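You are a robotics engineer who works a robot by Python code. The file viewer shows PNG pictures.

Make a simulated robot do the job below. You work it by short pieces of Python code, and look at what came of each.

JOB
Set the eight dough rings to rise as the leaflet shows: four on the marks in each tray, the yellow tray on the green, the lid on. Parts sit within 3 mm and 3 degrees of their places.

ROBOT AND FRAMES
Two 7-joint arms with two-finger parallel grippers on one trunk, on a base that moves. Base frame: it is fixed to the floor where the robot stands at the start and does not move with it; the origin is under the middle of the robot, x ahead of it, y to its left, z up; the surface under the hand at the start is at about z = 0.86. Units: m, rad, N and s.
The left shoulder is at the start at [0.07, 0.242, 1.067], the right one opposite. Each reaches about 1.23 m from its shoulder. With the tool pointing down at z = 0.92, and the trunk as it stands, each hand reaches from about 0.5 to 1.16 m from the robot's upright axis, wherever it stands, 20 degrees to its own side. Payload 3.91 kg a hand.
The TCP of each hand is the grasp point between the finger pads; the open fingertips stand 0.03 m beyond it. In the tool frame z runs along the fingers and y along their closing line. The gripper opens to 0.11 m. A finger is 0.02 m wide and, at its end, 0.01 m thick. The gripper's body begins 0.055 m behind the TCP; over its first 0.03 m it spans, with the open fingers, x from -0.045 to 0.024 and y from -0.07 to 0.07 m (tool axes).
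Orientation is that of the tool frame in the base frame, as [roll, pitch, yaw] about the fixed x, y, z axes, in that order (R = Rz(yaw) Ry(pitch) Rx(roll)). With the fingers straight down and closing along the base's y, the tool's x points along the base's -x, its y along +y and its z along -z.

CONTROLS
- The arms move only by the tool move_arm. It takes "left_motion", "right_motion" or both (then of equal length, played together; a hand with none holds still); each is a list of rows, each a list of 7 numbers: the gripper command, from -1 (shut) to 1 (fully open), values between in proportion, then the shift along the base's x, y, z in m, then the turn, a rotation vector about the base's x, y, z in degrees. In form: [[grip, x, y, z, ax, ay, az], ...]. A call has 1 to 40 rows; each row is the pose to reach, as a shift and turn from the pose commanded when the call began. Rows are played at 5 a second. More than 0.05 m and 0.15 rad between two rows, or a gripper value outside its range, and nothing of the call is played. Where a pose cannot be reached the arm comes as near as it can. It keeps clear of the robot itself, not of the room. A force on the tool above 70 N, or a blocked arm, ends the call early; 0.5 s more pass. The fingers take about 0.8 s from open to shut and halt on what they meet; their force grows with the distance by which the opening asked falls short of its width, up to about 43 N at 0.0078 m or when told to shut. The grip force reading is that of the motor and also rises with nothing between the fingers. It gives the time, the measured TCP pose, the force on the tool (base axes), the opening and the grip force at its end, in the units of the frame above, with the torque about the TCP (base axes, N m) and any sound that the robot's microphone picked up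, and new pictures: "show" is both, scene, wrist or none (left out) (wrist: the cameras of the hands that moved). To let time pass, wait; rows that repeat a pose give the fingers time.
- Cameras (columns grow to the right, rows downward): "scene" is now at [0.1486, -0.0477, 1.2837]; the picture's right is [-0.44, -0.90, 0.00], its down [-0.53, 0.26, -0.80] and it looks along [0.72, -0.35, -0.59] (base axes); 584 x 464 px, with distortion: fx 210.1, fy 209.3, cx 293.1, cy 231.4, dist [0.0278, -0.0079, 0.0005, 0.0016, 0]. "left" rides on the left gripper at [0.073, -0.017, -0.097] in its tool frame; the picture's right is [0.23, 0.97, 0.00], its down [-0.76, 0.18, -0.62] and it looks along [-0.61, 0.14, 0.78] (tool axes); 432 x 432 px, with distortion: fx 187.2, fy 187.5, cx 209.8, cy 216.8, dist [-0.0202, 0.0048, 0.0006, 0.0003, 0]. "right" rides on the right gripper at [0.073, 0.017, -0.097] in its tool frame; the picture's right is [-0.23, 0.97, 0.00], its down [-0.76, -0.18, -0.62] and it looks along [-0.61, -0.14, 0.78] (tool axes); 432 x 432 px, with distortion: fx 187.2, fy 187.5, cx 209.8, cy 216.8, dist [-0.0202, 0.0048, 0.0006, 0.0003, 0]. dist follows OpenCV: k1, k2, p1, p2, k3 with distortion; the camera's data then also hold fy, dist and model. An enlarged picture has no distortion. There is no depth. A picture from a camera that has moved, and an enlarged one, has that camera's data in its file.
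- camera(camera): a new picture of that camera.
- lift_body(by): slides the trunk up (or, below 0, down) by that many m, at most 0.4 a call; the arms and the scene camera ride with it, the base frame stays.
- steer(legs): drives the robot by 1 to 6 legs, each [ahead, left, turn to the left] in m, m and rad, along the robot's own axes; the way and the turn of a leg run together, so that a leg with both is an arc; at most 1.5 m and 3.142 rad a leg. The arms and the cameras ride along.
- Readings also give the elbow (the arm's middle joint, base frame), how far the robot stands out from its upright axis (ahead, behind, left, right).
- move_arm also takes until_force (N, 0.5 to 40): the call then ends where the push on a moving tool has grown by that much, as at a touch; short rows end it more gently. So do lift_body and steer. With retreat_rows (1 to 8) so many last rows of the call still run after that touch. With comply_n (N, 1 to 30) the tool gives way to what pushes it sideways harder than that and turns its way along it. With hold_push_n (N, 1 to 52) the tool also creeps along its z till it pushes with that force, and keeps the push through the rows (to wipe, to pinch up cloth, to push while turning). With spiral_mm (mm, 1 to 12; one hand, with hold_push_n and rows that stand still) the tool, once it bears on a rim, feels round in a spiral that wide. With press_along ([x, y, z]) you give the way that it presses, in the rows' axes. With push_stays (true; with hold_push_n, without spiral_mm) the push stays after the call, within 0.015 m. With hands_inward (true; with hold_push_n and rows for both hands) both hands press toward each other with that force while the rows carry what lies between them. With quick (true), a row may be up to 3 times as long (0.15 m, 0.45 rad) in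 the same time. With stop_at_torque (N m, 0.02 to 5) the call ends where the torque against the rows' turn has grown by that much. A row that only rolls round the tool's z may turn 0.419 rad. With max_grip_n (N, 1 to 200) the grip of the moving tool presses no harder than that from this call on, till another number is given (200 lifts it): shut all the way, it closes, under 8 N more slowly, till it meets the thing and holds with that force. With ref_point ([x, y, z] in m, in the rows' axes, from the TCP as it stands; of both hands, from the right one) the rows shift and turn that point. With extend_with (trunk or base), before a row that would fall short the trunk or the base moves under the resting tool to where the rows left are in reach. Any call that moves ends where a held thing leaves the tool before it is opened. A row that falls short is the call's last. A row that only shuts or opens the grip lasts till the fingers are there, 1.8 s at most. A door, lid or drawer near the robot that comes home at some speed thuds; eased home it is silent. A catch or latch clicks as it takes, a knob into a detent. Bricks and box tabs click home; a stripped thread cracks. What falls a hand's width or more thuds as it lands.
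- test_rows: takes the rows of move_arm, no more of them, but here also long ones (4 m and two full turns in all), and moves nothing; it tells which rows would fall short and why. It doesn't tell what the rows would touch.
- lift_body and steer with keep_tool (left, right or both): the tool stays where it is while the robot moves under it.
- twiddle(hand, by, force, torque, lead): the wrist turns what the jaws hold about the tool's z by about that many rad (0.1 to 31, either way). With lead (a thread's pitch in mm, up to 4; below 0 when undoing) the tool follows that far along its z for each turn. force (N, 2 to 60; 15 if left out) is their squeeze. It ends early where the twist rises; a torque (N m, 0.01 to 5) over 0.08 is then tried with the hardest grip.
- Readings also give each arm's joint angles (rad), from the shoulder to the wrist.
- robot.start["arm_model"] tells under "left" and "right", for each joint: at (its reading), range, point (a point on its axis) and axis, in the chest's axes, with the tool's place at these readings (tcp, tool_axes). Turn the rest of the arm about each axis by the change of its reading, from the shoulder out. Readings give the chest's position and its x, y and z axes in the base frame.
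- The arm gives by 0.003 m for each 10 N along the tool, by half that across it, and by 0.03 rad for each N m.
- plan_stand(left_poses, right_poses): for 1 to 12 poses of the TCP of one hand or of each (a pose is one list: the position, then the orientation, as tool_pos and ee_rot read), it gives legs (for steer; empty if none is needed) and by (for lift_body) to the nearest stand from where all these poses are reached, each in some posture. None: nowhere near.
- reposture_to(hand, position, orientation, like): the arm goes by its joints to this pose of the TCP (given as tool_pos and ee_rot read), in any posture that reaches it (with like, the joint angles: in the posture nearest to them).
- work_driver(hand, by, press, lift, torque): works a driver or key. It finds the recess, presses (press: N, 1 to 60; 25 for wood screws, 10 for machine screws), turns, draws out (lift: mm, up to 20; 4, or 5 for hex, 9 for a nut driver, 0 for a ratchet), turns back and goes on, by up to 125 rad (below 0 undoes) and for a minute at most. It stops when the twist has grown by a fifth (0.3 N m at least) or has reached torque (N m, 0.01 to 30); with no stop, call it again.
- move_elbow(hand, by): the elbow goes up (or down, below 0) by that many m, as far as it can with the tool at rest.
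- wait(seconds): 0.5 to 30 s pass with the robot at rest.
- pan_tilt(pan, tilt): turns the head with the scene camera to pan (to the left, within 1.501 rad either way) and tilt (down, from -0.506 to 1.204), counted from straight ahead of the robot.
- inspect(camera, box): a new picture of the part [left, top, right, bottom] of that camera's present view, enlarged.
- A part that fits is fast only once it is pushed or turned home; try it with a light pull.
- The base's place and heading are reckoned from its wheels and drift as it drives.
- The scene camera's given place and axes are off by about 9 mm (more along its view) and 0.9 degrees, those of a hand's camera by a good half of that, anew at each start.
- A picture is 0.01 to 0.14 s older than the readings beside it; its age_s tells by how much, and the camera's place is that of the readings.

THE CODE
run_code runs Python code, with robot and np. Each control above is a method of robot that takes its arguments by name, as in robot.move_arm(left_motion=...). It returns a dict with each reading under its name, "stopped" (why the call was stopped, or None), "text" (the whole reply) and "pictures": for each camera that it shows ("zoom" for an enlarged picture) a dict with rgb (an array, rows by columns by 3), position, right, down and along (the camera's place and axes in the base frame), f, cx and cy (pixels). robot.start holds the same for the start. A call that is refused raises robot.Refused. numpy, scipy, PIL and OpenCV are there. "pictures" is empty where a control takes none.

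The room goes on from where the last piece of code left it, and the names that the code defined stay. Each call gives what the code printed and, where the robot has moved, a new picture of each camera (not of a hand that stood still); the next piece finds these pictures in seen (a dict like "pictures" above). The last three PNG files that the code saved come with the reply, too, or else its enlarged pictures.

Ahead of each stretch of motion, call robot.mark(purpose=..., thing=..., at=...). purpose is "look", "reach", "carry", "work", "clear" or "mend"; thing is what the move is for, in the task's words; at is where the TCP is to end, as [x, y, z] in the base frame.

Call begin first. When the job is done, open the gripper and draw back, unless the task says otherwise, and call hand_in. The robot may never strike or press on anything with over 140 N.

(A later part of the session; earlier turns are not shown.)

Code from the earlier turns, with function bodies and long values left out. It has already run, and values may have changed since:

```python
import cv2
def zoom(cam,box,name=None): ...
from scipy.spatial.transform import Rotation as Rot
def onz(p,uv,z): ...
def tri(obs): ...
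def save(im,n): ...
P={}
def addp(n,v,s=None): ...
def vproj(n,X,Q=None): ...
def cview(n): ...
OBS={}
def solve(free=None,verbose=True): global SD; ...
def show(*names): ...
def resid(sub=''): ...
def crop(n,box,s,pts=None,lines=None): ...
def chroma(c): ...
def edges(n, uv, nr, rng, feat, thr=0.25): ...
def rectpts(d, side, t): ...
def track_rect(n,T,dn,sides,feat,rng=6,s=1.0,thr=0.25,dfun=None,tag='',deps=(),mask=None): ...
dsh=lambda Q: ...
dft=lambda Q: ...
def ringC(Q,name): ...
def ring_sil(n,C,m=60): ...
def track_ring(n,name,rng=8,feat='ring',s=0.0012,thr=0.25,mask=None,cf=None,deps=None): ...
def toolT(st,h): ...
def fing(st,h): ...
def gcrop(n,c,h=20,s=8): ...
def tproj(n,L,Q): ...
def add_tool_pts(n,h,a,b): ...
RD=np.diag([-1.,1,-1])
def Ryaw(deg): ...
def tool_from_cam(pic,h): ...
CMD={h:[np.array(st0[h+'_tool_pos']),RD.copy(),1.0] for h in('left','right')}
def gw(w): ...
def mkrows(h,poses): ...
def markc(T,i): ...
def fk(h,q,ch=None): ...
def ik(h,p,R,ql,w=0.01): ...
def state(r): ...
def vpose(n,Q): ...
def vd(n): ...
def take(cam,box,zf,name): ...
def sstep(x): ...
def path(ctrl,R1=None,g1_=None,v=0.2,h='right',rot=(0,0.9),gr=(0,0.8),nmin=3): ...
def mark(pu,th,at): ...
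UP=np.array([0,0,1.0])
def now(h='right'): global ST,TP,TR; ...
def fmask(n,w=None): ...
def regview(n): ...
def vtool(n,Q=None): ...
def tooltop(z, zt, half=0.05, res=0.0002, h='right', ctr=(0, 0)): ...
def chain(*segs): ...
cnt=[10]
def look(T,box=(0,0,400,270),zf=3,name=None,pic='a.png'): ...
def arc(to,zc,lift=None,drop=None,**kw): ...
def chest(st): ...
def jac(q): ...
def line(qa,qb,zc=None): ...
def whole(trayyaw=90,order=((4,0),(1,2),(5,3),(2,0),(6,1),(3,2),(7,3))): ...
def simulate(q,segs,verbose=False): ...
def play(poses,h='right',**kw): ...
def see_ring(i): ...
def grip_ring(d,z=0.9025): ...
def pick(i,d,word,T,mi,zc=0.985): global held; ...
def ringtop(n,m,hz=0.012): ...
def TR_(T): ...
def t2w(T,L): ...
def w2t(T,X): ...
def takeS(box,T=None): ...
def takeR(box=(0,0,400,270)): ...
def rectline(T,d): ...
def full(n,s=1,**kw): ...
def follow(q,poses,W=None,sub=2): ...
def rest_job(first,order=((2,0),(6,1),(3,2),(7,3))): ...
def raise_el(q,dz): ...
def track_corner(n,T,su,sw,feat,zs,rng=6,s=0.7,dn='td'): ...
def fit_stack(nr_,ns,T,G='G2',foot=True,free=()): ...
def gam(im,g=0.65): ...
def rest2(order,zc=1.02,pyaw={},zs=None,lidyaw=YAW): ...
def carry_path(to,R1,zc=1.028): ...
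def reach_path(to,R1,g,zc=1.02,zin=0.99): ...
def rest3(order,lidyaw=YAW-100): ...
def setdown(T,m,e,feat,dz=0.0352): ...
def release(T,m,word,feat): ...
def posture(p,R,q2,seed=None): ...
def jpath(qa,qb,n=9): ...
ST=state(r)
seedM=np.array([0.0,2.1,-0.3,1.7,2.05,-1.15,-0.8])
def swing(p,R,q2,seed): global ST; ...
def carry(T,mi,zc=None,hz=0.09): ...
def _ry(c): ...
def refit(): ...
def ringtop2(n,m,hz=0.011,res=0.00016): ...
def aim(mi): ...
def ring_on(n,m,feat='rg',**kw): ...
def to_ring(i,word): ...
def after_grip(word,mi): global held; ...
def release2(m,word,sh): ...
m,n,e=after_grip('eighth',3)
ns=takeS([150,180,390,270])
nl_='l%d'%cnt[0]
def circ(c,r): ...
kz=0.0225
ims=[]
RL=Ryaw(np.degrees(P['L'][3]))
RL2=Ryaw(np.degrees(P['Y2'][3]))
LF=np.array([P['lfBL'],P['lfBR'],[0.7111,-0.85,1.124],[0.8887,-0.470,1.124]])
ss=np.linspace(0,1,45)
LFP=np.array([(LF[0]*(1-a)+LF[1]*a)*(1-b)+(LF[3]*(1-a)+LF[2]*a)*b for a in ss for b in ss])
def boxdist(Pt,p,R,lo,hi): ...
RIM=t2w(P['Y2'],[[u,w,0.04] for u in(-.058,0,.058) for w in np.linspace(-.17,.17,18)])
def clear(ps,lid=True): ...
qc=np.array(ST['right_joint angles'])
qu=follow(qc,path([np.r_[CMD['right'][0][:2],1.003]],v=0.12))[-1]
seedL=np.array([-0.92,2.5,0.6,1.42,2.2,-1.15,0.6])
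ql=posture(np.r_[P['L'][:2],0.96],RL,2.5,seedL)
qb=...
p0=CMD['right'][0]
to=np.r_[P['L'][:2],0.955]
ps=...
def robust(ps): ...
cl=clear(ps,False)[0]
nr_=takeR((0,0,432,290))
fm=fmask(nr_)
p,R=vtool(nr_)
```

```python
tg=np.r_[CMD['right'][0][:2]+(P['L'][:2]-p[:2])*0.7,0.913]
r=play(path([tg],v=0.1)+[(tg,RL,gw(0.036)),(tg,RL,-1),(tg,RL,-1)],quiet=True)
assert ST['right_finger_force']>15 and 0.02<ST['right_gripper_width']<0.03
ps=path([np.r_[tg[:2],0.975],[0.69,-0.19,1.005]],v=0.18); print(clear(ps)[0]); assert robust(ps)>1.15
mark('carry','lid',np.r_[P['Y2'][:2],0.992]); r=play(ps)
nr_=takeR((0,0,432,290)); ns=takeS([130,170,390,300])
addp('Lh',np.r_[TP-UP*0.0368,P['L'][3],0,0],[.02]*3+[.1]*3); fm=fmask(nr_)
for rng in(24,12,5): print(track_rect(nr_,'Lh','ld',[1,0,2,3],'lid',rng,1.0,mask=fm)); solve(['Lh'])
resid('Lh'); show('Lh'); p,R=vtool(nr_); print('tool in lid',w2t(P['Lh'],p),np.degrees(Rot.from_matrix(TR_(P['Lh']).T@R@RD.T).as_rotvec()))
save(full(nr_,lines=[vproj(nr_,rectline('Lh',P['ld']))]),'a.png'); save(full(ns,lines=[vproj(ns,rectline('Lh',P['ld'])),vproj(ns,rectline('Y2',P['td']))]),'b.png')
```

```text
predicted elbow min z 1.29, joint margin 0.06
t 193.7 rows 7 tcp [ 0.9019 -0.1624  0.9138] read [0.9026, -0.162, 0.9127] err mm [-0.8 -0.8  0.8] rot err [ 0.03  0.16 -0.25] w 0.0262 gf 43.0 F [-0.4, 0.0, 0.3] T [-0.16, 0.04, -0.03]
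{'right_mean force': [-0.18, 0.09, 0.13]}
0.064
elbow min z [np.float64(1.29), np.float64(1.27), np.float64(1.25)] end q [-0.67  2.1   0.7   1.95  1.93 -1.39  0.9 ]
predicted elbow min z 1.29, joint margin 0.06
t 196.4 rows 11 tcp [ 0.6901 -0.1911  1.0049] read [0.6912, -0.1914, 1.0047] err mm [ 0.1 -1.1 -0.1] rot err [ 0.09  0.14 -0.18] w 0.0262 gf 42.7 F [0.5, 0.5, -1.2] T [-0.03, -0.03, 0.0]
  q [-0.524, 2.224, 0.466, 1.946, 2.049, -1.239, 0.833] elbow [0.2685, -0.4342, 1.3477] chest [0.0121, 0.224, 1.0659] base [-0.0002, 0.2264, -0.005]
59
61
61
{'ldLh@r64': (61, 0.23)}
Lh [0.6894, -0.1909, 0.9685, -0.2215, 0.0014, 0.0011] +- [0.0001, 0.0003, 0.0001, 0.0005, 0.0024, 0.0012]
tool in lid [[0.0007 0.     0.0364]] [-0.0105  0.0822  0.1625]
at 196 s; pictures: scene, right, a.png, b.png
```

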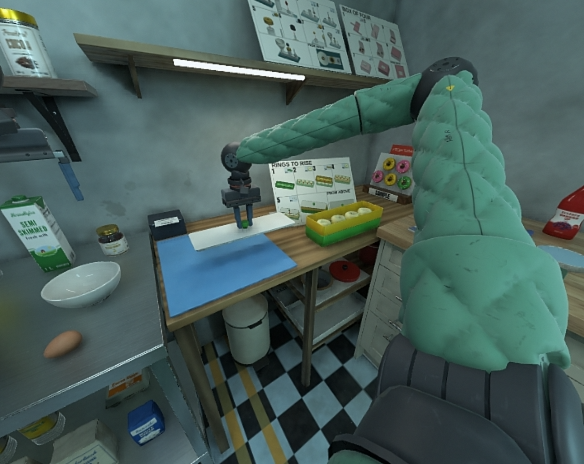

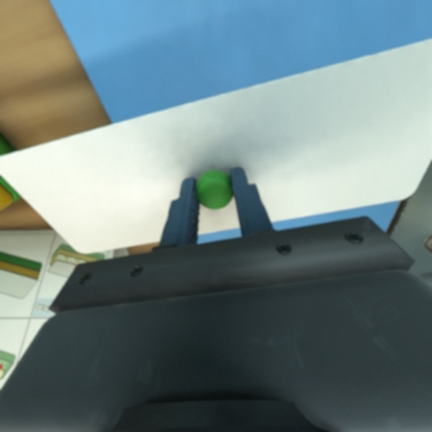

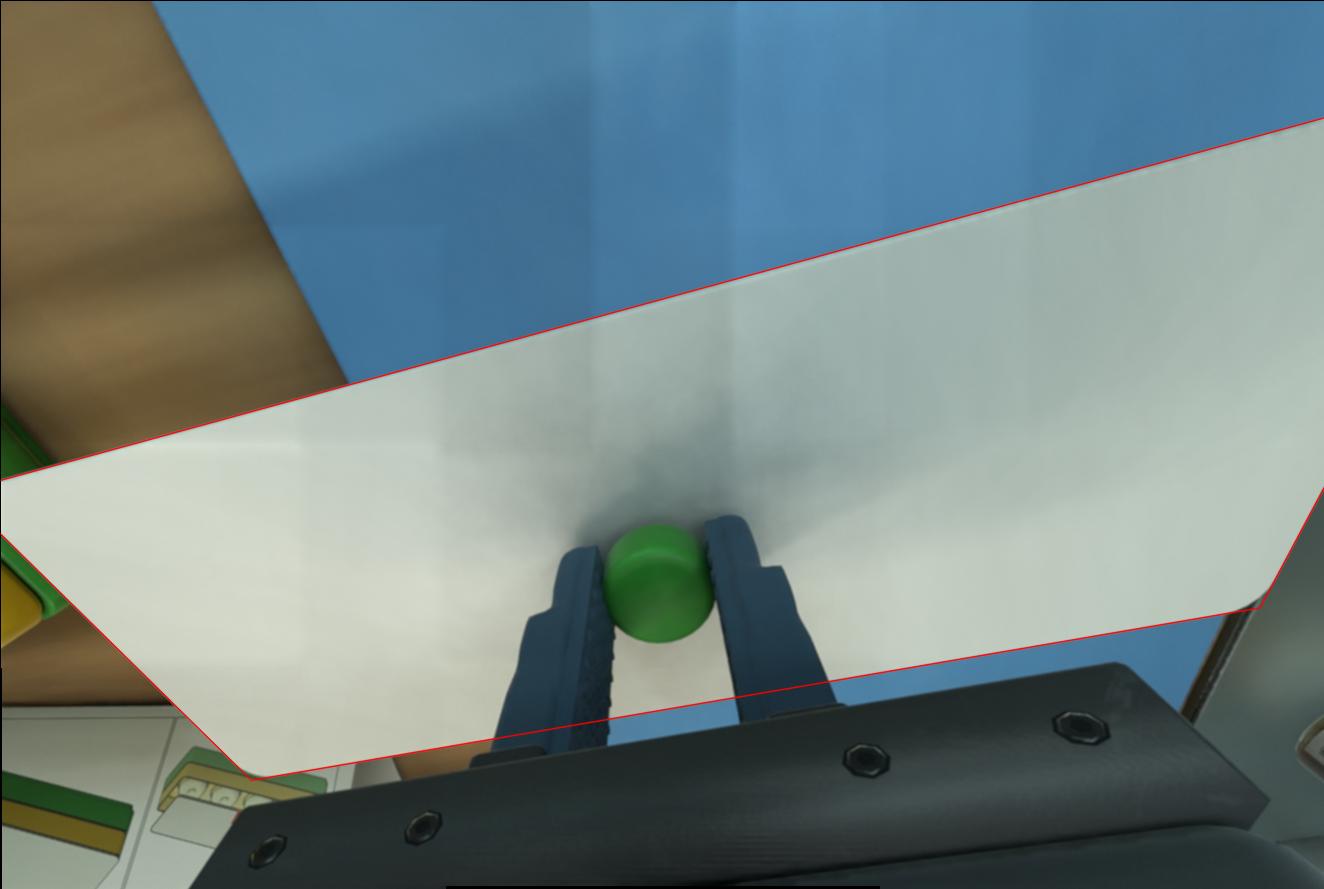

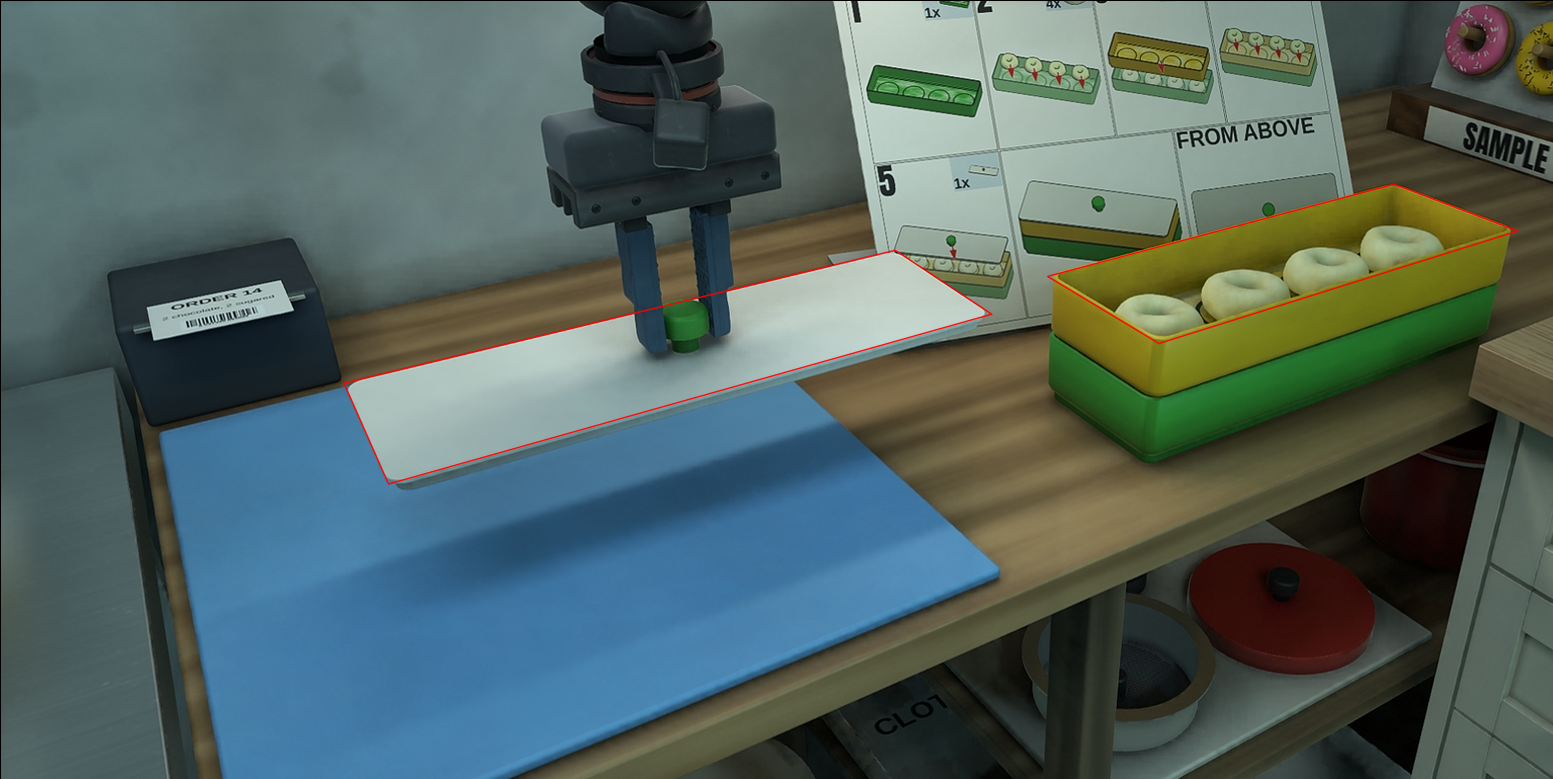

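```python
hv=t2w(P['Y2'],[0.0007,0.0003,0.0973])[0]; RL2=Ryaw(np.degrees(P['Y2'][3])+0.16); sM=seedM+[0,0,0,0,0,0,0.9]
qa=np.array(ST['right_joint angles'])
for q2 in(2.03,2.1):
    qb=posture(hv,RL2,q2,sM); pp=[fk('right',qa+(qb-qa)*s) for s in np.linspace(0,1,25)]
    c1_=clear(pp)[0]; c2_=min(boxdist(RIM,p,R,[-.058,-.171,-.1],[.058,.171,.045]) for p,R,_ in pp); print(c1_,c2_); assert c1_>0.035 and c2_>0.009
swing(hv,RL2,2.1,sM)
def fit_lid(name,z):
    global nr_,ns
    nr_=takeR((0,0,432,290)); ns=takeS([292,178,390,256]); fm=fmask(nr_); p,R=vtool(nr_)
    addp(name,np.r_[p+R@[0.0007,0,0.0364],np.arctan2(-R[1,0],-R[0,0])-0.003,0,0],[.02]*3+[.1]*3); zs=np.linspace(0.006,0.030,10)
    for rng in(8,4):
        k=[track_rect(nr_,name,'ld',[1,0,2,3],None,rng,1.0,mask=fm,thr=0.12)]; solve([name])
    for rng in(5,3):
        k+=[track_rect(ns,name,'ld',[(0,0,1),(3,-1,0)],None,rng,1.0,thr=0.1),track_rect(ns,'G4','tft',[1,2],'G',rng,dfun=dft,deps=['td'])]+[track_corner(ns,t,a,a,f,zs,rng) for t,f in(('Y2','Y'),('G4','G')) for a in(1,-1)]
        k+=[track_rect(nr_,'Y2','tsh',[(1,-0.8,0.8)],'Yg',rng*1.5,1.5,dfun=dsh,deps=['td']),track_rect(nr_,'G4','tsh',[(1,-0.8,0.8)],'G',rng*1.5,1.5,dfun=dsh,deps=['td'])]
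        solve([name,'G4','v_'+ns,'v_'+nr_,'v_s39'])
    print(k); resid('@'+ns); resid('@'+nr_); e=w2t(P['Y2'],P[name][:3])[0]
    print('lid in yellow mm',(e*1e3).round(2),'yaw',np.degrees(P[name][3]-P['Y2'][3]).round(2),'tilt',np.degrees(P[name][4:]).round(2),'sd',SD[name])
    save(full(ns,2.2),'a.png'); save(full(nr_,lines=[vproj(nr_,rectline('Y2',dsh(P))[2:4])]),'b.png'); return e
e=fit_lid('Lh2',0)
```

```text
0.068 0.01229255054005838
0.065 0.012292550540059413
t 200.3 None tcp [0.5391, -0.5933, 1.0102] q [0.223, 2.065, -0.463, 1.689, 2.037, -1.323, 0.119] elbow [0.0475, -0.4991, 1.3086] w 0.0262 42.8 {}
[61, 21, 42, 10, 10, 10, 10, 24, 24, 21, 42, 10, 10, 10, 10, 24, 24]
{'ldLh2@s67': (21, 0.03), 'tftG4@s67': (42, 0.28), 'cor11Y2@s67': (10, 0.12), 'cor-1-1Y2@s67': (10, 0.33), 'cor11G4@s67': (10, 0.25), 'cor-1-1G4@s67': (10, 0.43)}
{'ldLh2@r66': (61, 0.14), 'tshY2@r66': (24, 0.22), 'tshG4@r66': (24, 0.27)}
lid in yellow mm [-0.23 -0.63 59.99] yaw -0.1 tilt [-0.01  0.18] sd [0.0002 0.0009 0.0003 0.0009 0.0026 0.0015]
at 200 s; pictures: scene, right, a.png, b.png
```

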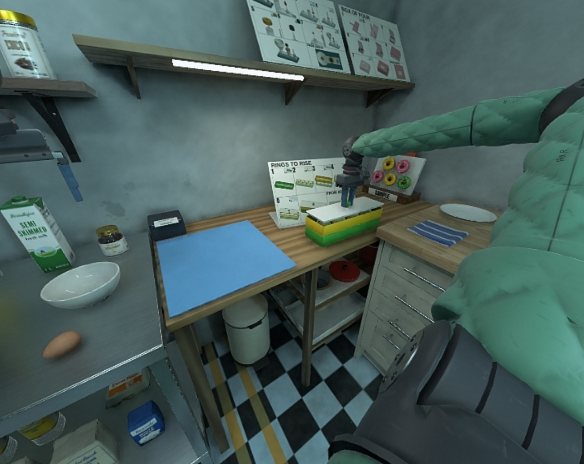

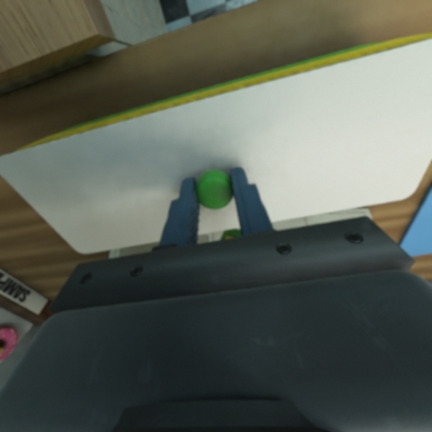

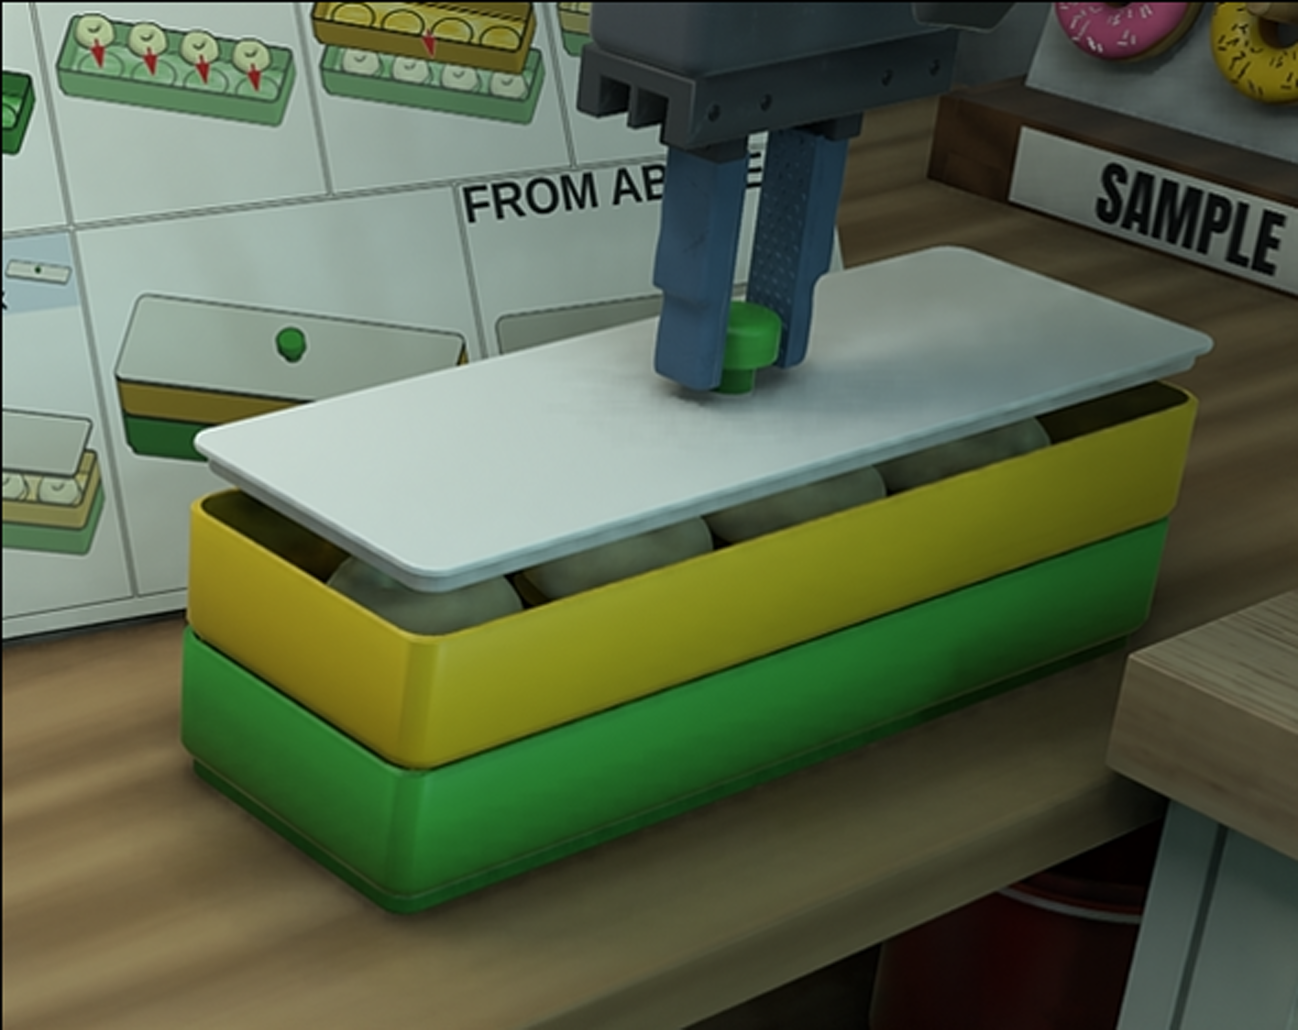

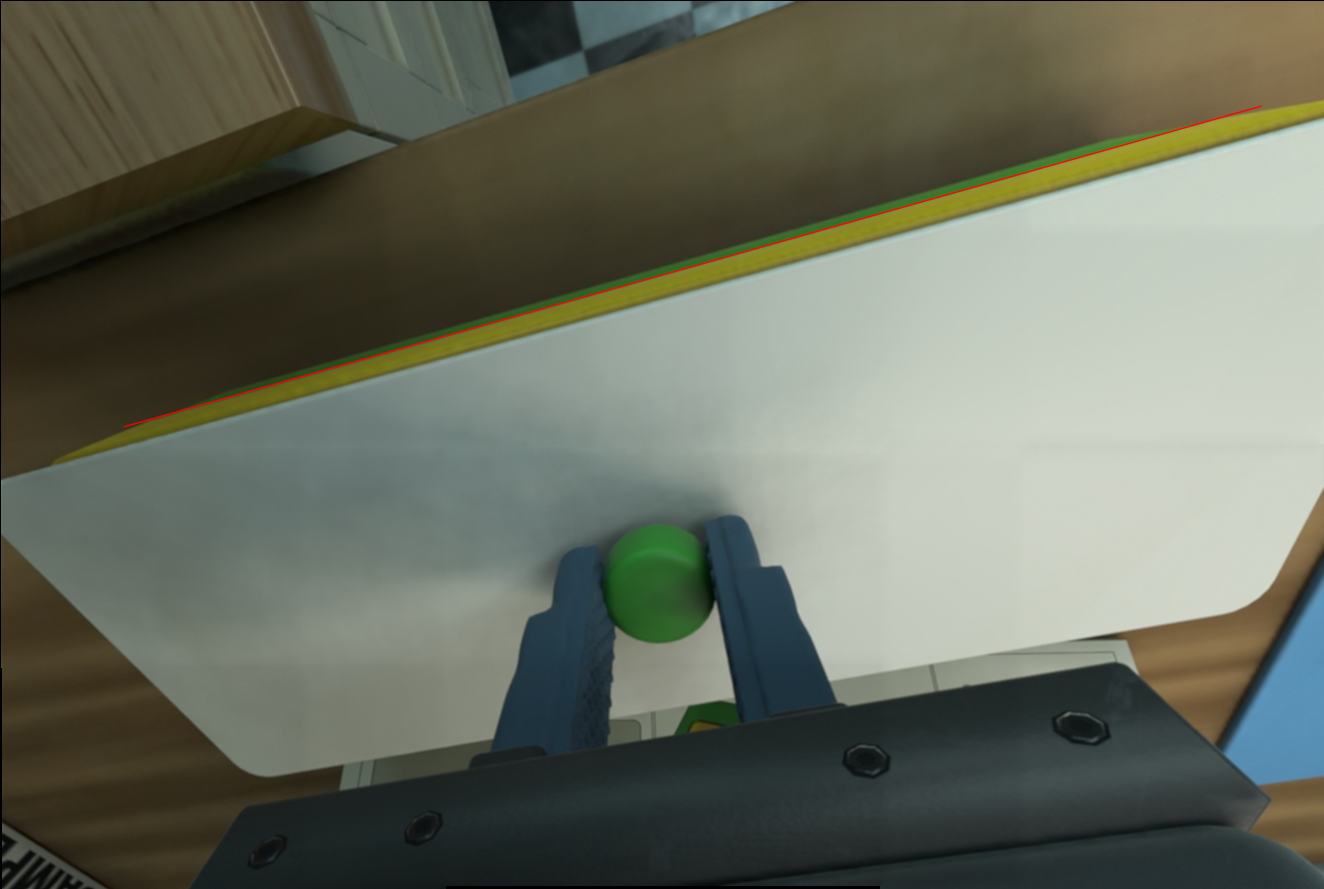

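```python
def lid_corners(name):
    k=[track_corner(ns,name,a,a,None,np.linspace(-0.0008,0.0,3),3,0.5,dn='td') for a in(1,-1)]
    k+=[track_corner(nr_,'Y2',-1,a,'Yg',np.linspace(0.005,0.015,4),6,1.5) for a in(1,-1)]
    solve([name,'v_'+ns,'v_'+nr_]); e=w2t(P['Y2'],P[name][:3])[0]; print(k,'lid in yellow mm',(e*1e3).round(2),SD[name][:3]); resid('cor11'+name); resid('cor-1-1'+name); return e
e=lid_corners('Lh2'); assert np.abs(e[:2]).max()<0.002
c=CMD['right'][0]-TR_(P['Y2'])@np.r_[e[:2],0]; RL3=Rot.from_euler('z',0.08,degrees=True).as_matrix()@RL2
r=play([(c-UP*dz,RL3,-1) for dz in(0.003,0.007,0.011,0.014,0.017,0.0195)],until_force=7,quiet=True); cL=c.copy()
e=fit_lid('Lh3',0); e=lid_corners('Lh3')
```

```text
[3, 3, 4, 4] lid in yellow mm [-0.27 -0.22 59.98] [0.0001 0.0003 0.0003]
{'cor11Lh2@s67': (3, 0.59)}
{'cor-1-1Lh2@s67': (3, 0.93)}
t 201.8 rows 6 tcp [ 0.5406 -0.591   0.9914] read [0.5404, -0.5911, 0.9908] err mm [0.4 0.1 0.9] rot err [ 0.02  0.06 -0.22] w 0.0262 gf 43.2 F [0.1, 0.0, 3.0] T [-0.01, 0.04, 0.08]
[61, 21, 42, 10, 10, 10, 10, 24, 24, 21, 42, 10, 10, 10, 10, 24, 24]
{'ldLh3@s69': (21, 0.05), 'tftG4@s69': (42, 0.29), 'cor11Y2@s69': (10, 0.11), 'cor-1-1Y2@s69': (10, 0.37), 'cor11G4@s69': (10, 0.22), 'cor-1-1G4@s69': (10, 0.39)}
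{'ldLh3@r68': (61, 0.1), 'tshY2@r68': (24, 0.1), 'tshG4@r68': (24, 0.2)}
lid in yellow mm [ 0.05  0.68 41.78] yaw -0.12 tilt [0.05 0.03] sd [0.0002 0.0008 0.0003 0.0008 0.0026 0.0015]
[3, 3, 3, 4] lid in yellow mm [ 0.02  0.63 41.76] [0.0001 0.0002 0.0003]
{'cor11Lh3@s69': (3, 0.26)}
{'cor-1-1Lh3@s69': (3, 0.53)}
at 202 s; pictures: scene, right, a.png, b.png
```

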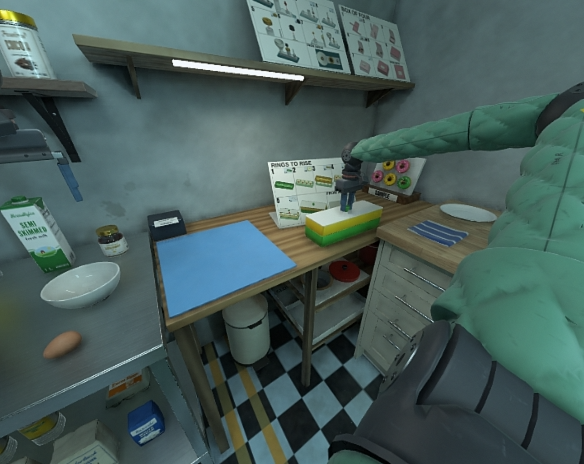

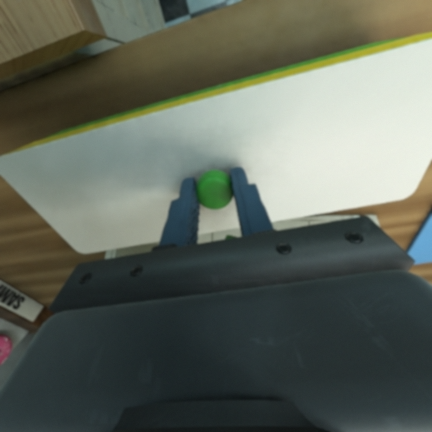

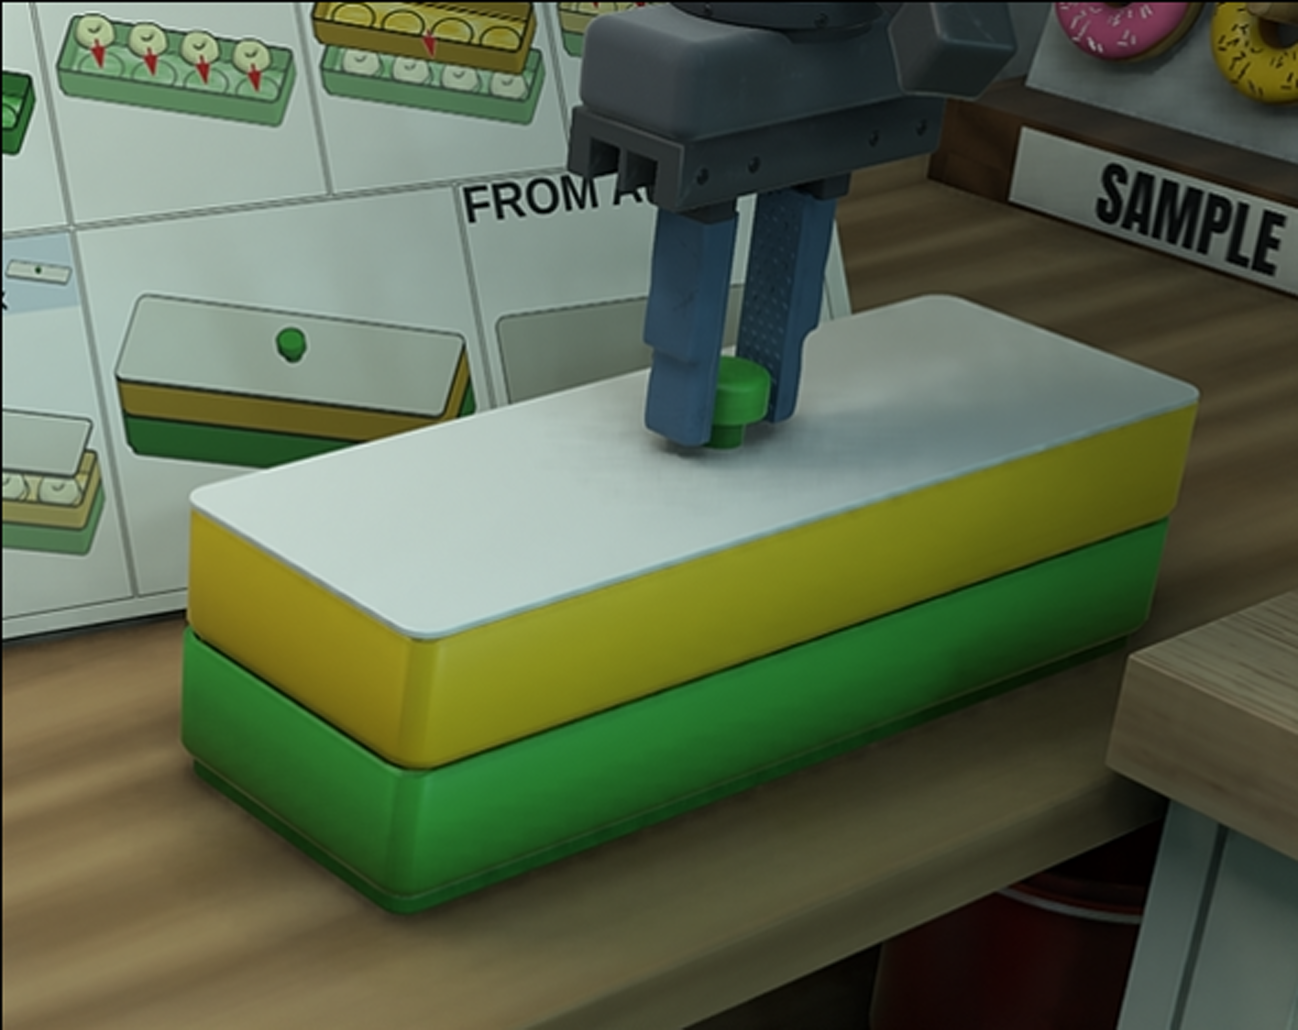

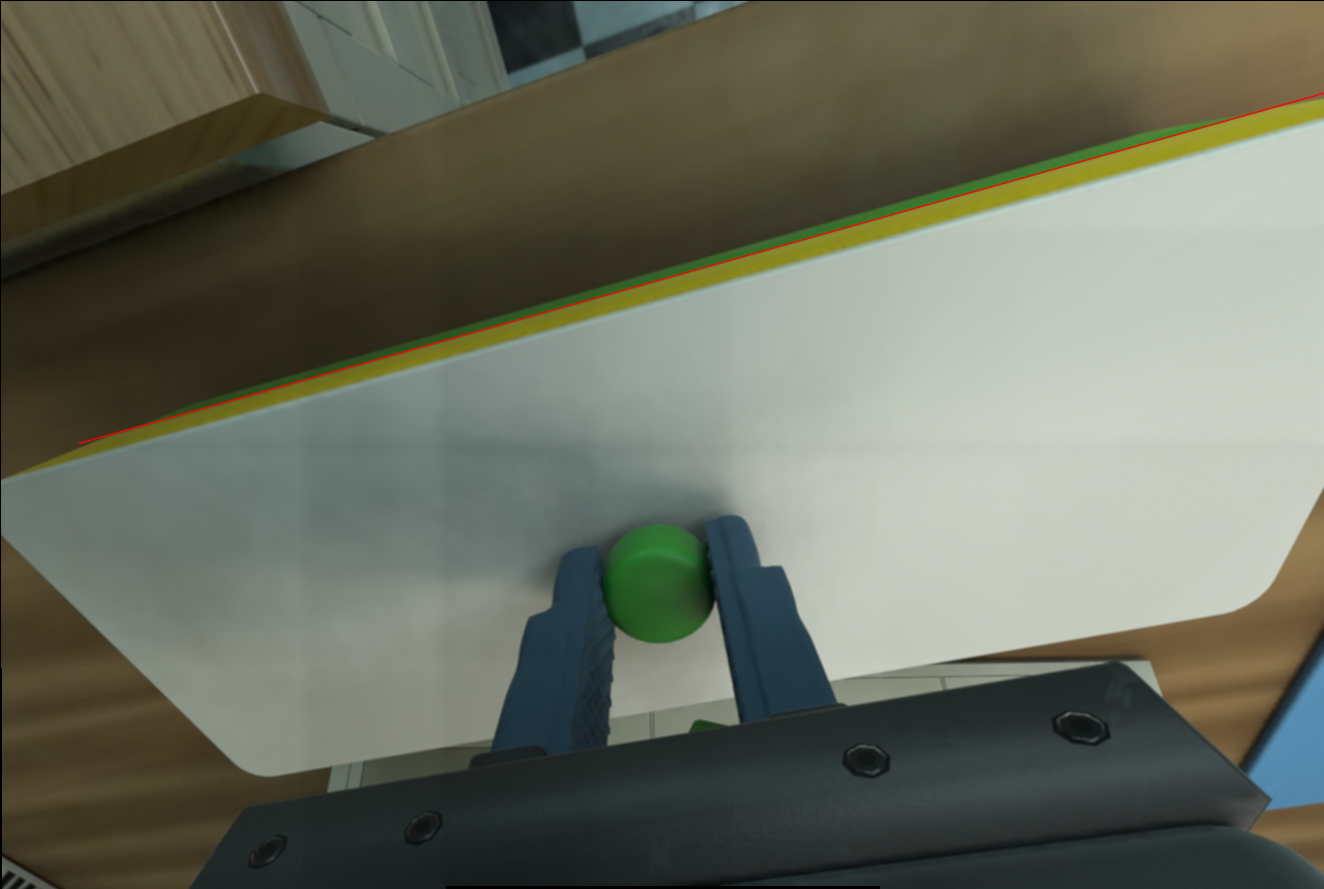

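```python
c=CMD['right'][0].copy(); mark('work','lid (press it home)',c)
r=play([(c-UP*dz,RL3,-1) for dz in(0.0025,0.005)],until_force=16,quiet=True); print(r['text'].split('head pan')[1])
e=fit_lid('Lh4',0); print('lid z',P['Lh3'][2],P['Lh4'][2])
```

```text
t 202.4 rows 2 tcp [ 0.5406 -0.5909  0.9913] read [0.5403, -0.591, 0.9907] err mm [0.4 0.2 5.8] rot err [ 0.    0.06 -0.21] w 0.0262 gf 43.3 F [-1.4, 0.5, 10.0] T [-0.02, 0.06, 0.01]
, tilt: [-0.798, 0.499]
stops so far: 1
[61, 21, 42, 10, 10, 10, 10, 24, 24, 21, 42, 10, 10, 10, 10, 24, 24]
{'ldLh4@s71': (21, 0.05), 'tftG4@s71': (42, 0.28), 'cor11Y2@s71': (10, 0.09), 'cor-1-1Y2@s71': (10, 0.36), 'cor11G4@s71': (10, 0.22), 'cor-1-1G4@s71': (10, 0.4)}
{'ldLh4@r70': (61, 0.1), 'tshY2@r70': (24, 0.08), 'tshG4@r70': (24, 0.18)}
lid in yellow mm [-0.08  0.77 41.78] yaw -0.07 tilt [0.05 0.03] sd [0.0002 0.0008 0.0003 0.0008 0.0026 0.0015]
lid z 0.9544738902489808 0.9545023717142053
at 202 s; pictures: scene, a.png, b.png
```

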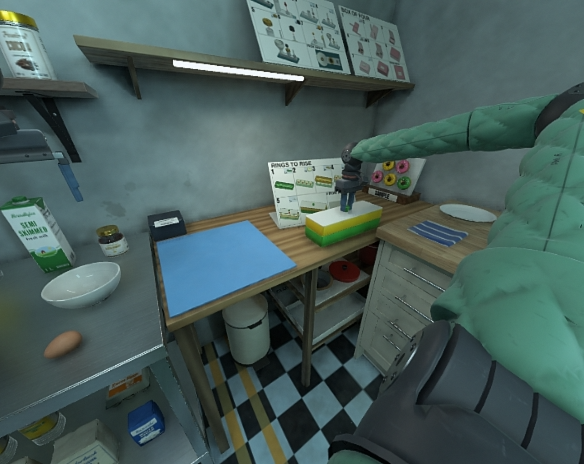

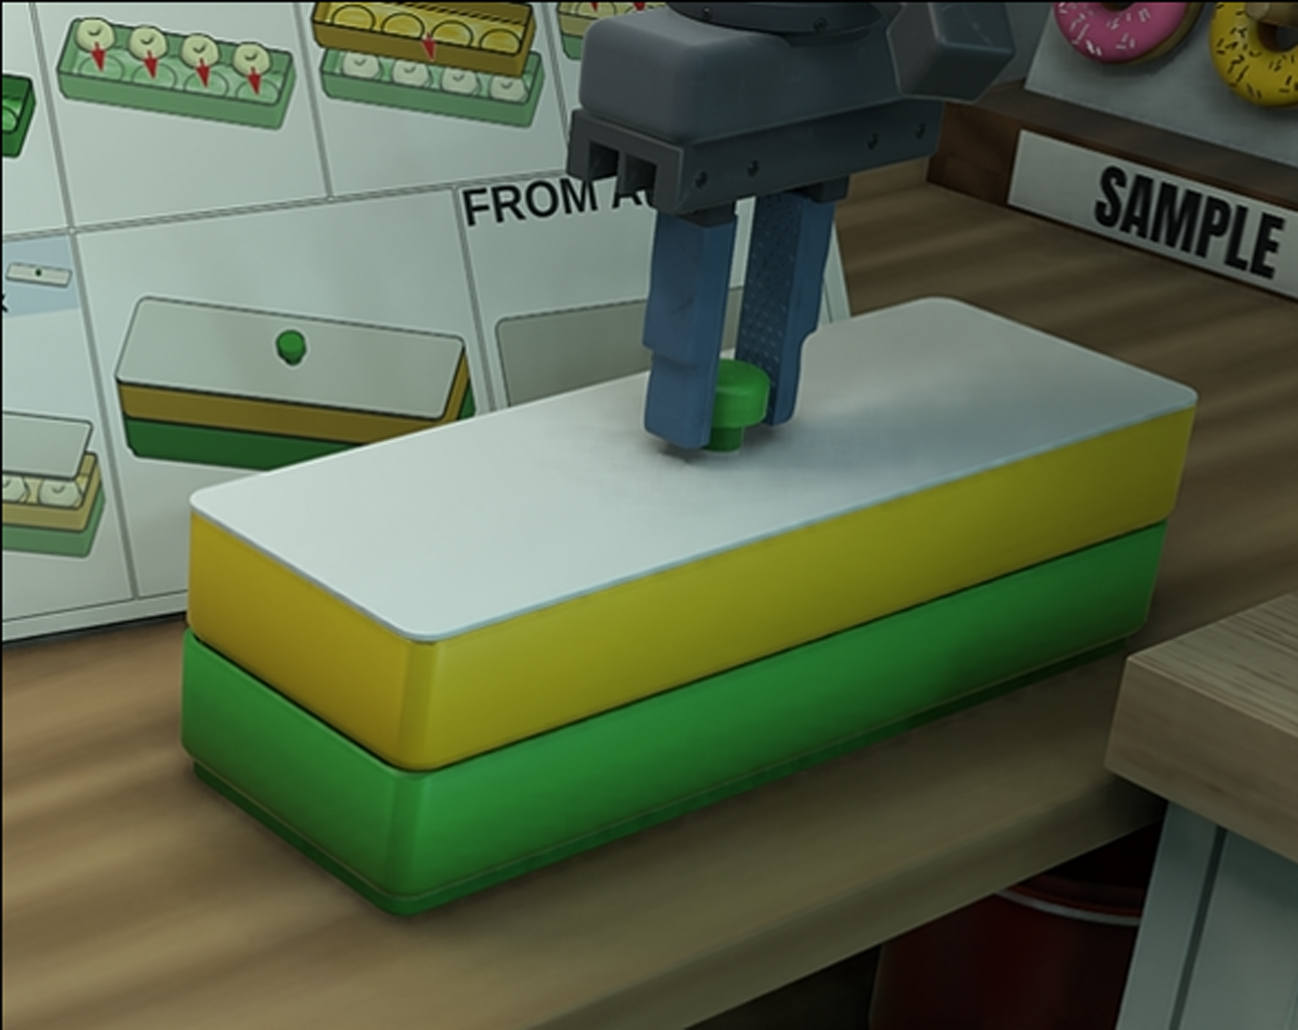

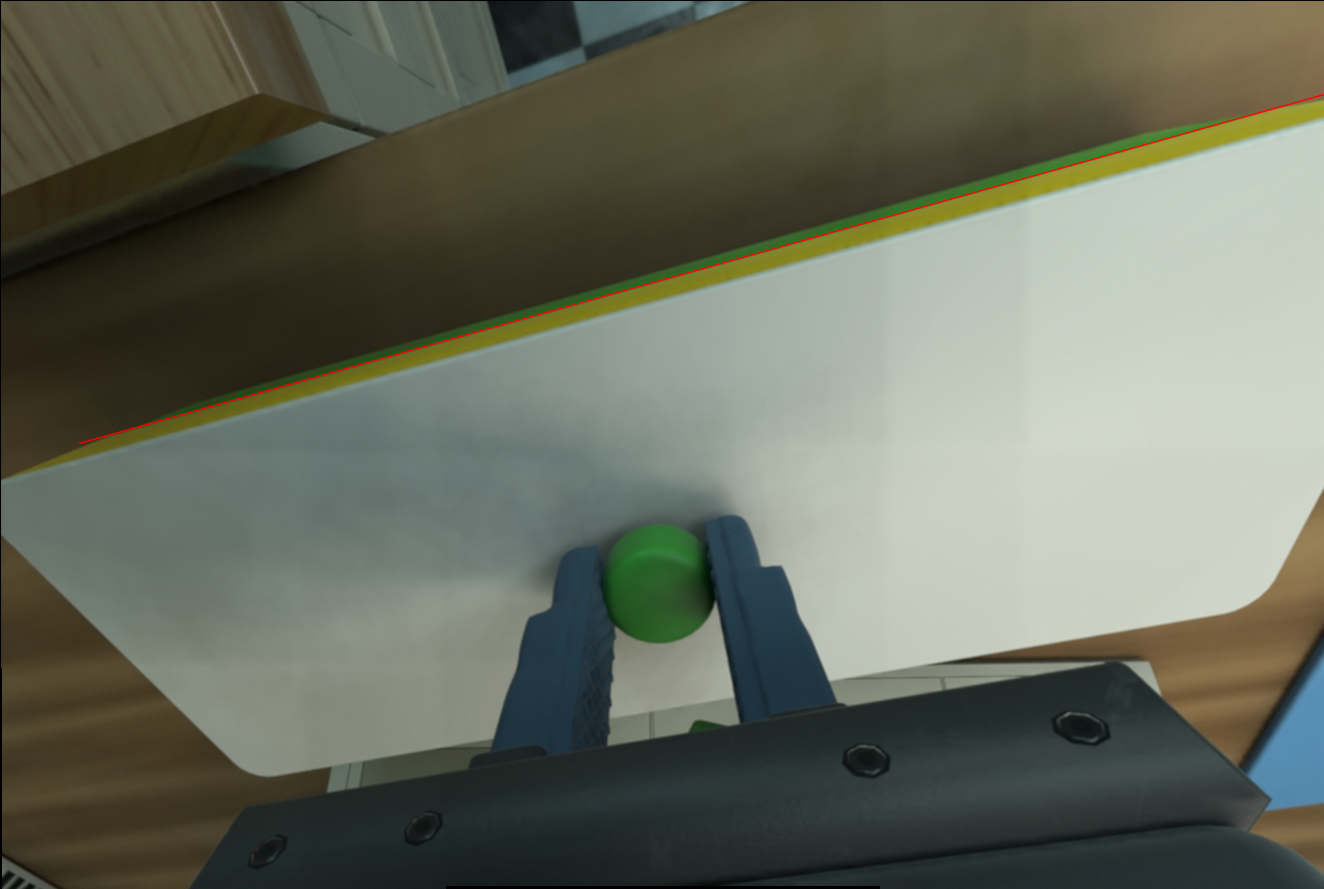

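```python
c=CMD['right'][0]+UP*0.0055; end=np.r_[c[:2],1.15]; mark('clear','lid',end)
pre=[(c,RL3,-1),(c,RL3,gw(0.04)),(c,RL3,gw(0.055))]
sv=list(CMD['right']); CMD['right']=list(pre[-1]); ps=path([end],g1_=1.0,v=0.16); CMD['right']=sv
assert robust(pre+ps)>1.15
r=play(pre,quiet=True); assert ST['right_gripper_width']>0.045
r=play(ps)
nr_=takeR((0,0,432,270)); ns=takeS([292,178,390,256]); fm=fmask(nr_)
addp('Lf',P['Lh4'],[.02]*3+[.1]*3); addp('Yf',P['Y2'],[.01,.01,.001,.05]); zs=np.linspace(0.006,0.030,10)
for rng in(6,3):
    track_rect(nr_,'Lf','ld',[1,0,2,3],None,rng,1.0,mask=fm,thr=0.12); track_rect(ns,'Lf','ld',[(0,0,1),(3,-1,1)],None,rng,1.0,thr=0.1); track_rect(ns,'G4','tft',[1,2],'G',rng,dfun=dft,deps=['td'])
    [track_corner(ns,t,a,a,f,zs,rng) for t,f in(('Y2','Y'),('G4','G')) for a in(1,-1)]; [track_corner(ns,'Lf',a,a,None,np.linspace(-0.0008,0.0,3),3,0.5) for a in(1,-1)]
    solve(['Lf','v_'+ns,'v_'+nr_])
resid('@'+ns)
print('lid in yellow',w2t(P['Y2'],P['Lf'][:3])*1e3,np.degrees(P['Lf'][3]-P['Y2'][3]),np.degrees(P['Lf'][4:])); print('yellow in green',w2t(P['G4'],P['Y2'][:3])*1e3,np.degrees(P['Y2'][3]-P['G4'][3]))
save(full(ns,2),'a.png'); z=zoom('scene',[0,120,260,400],'b.png')
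```

```text
elbow min z [np.float64(1.3), np.float64(1.28), np.float64(1.26)] end q [ 0.27  2.07 -0.27  1.58  2.04 -1.59  0.11]
t 203.7 rows 3 tcp [ 0.5408 -0.5921  0.9908] read [0.5407, -0.592, 0.991] err mm [ 0.6 -1.  -0.2] rot err [ 0.22  0.29 -0.19] w 0.0548 gf 0.0 F [0.2, -0.4, -0.2] T [0.01, 0.0, 0.02]
{'right_mean force': [-0.41, -0.08, 0.05]}
predicted elbow min z 1.30, joint margin 0.41
t 205.6 rows 8 tcp [ 0.5422 -0.5923  1.1497] read [0.5413, -0.5932, 1.1498] err mm [ 2.  -1.1 -0.3] rot err [ 0.    0.18 -0.24] w 0.1097 gf 0.1 F [0.2, 0.2, -1.0] T [0.0, 0.01, 0.01]
  q [0.211, 2.152, -0.311, 1.578, 2.135, -1.513, 0.066] elbow [0.0442, -0.4752, 1.3548] chest [0.0096, 0.2214, 1.0678] base [-0.0002, 0.2264, -0.005]
{'ldLf@s73': (27, 0.07), 'tftG4@s73': (42, 0.3), 'cor11Y2@s73': (10, 0.1), 'cor-1-1Y2@s73': (10, 0.53), 'cor11G4@s73': (10, 0.18), 'cor-1-1G4@s73': (10, 0.43), 'cor11Lf@s73': (3, 0.12), 'cor-1-1Lf@s73': (3, 0.25)}
lid in yellow [[ 0.5322  0.4205 41.7836]] -0.07996686374722857 [0.1453 0.0198]
yellow in green [[-0.425  -0.6445 42.6542]] -0.08683337441436782
at 206 s; pictures: scene, right, a.png, b.png
```

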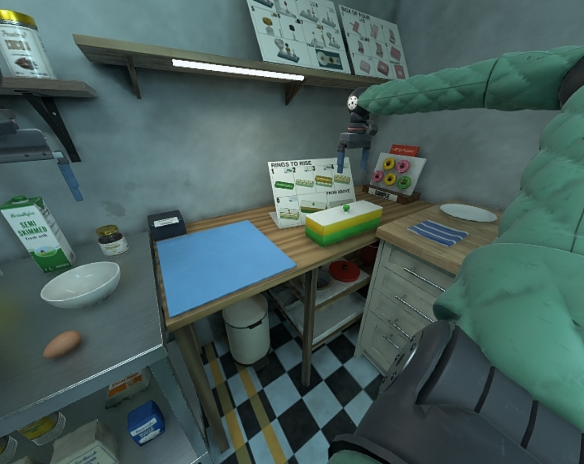

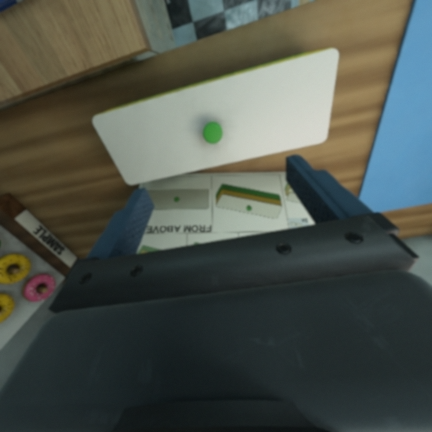

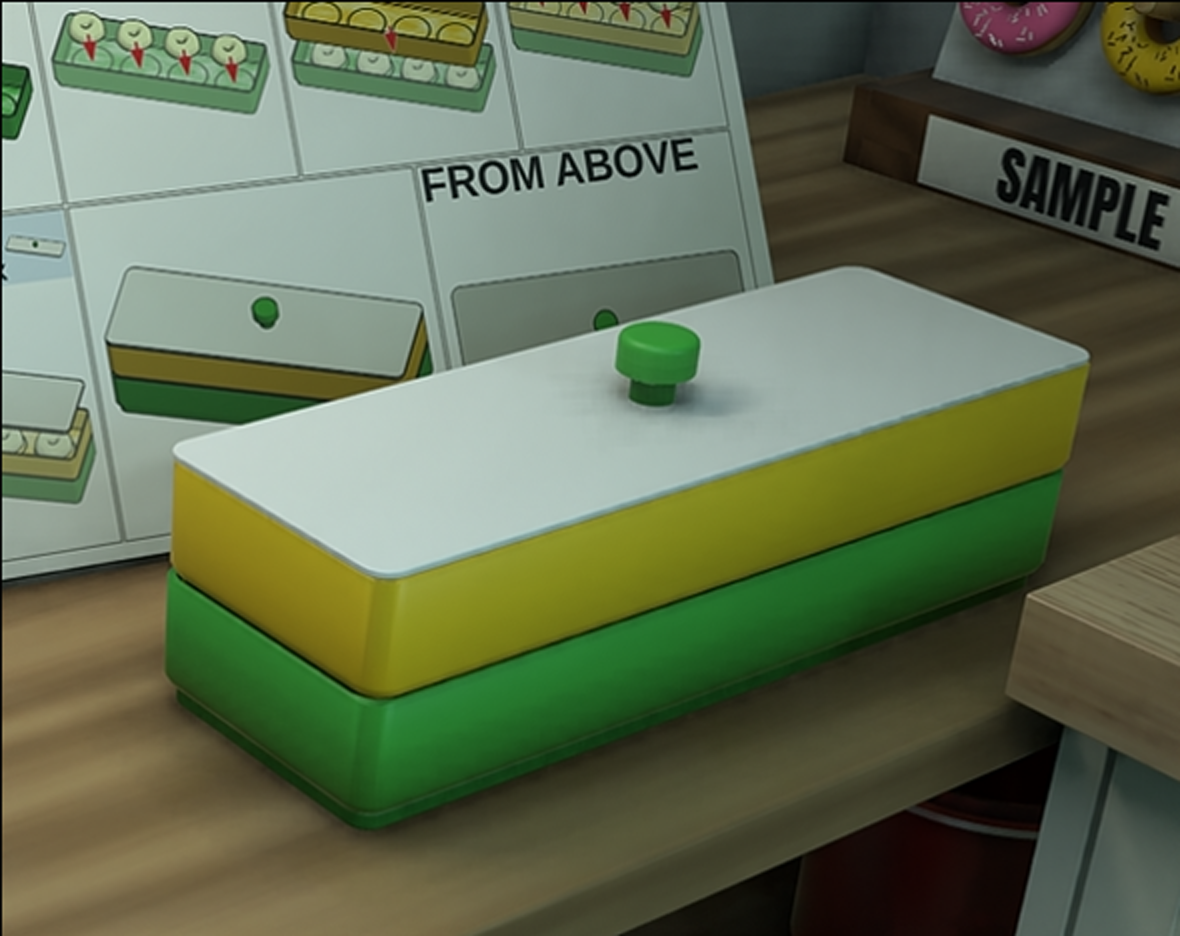

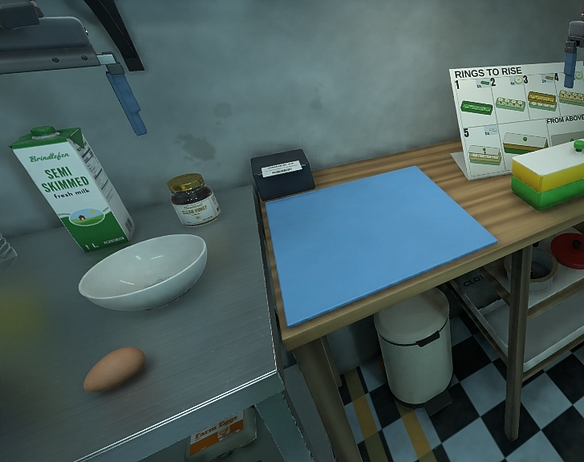

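Request:
hand_in()

```text
Handed in.
```

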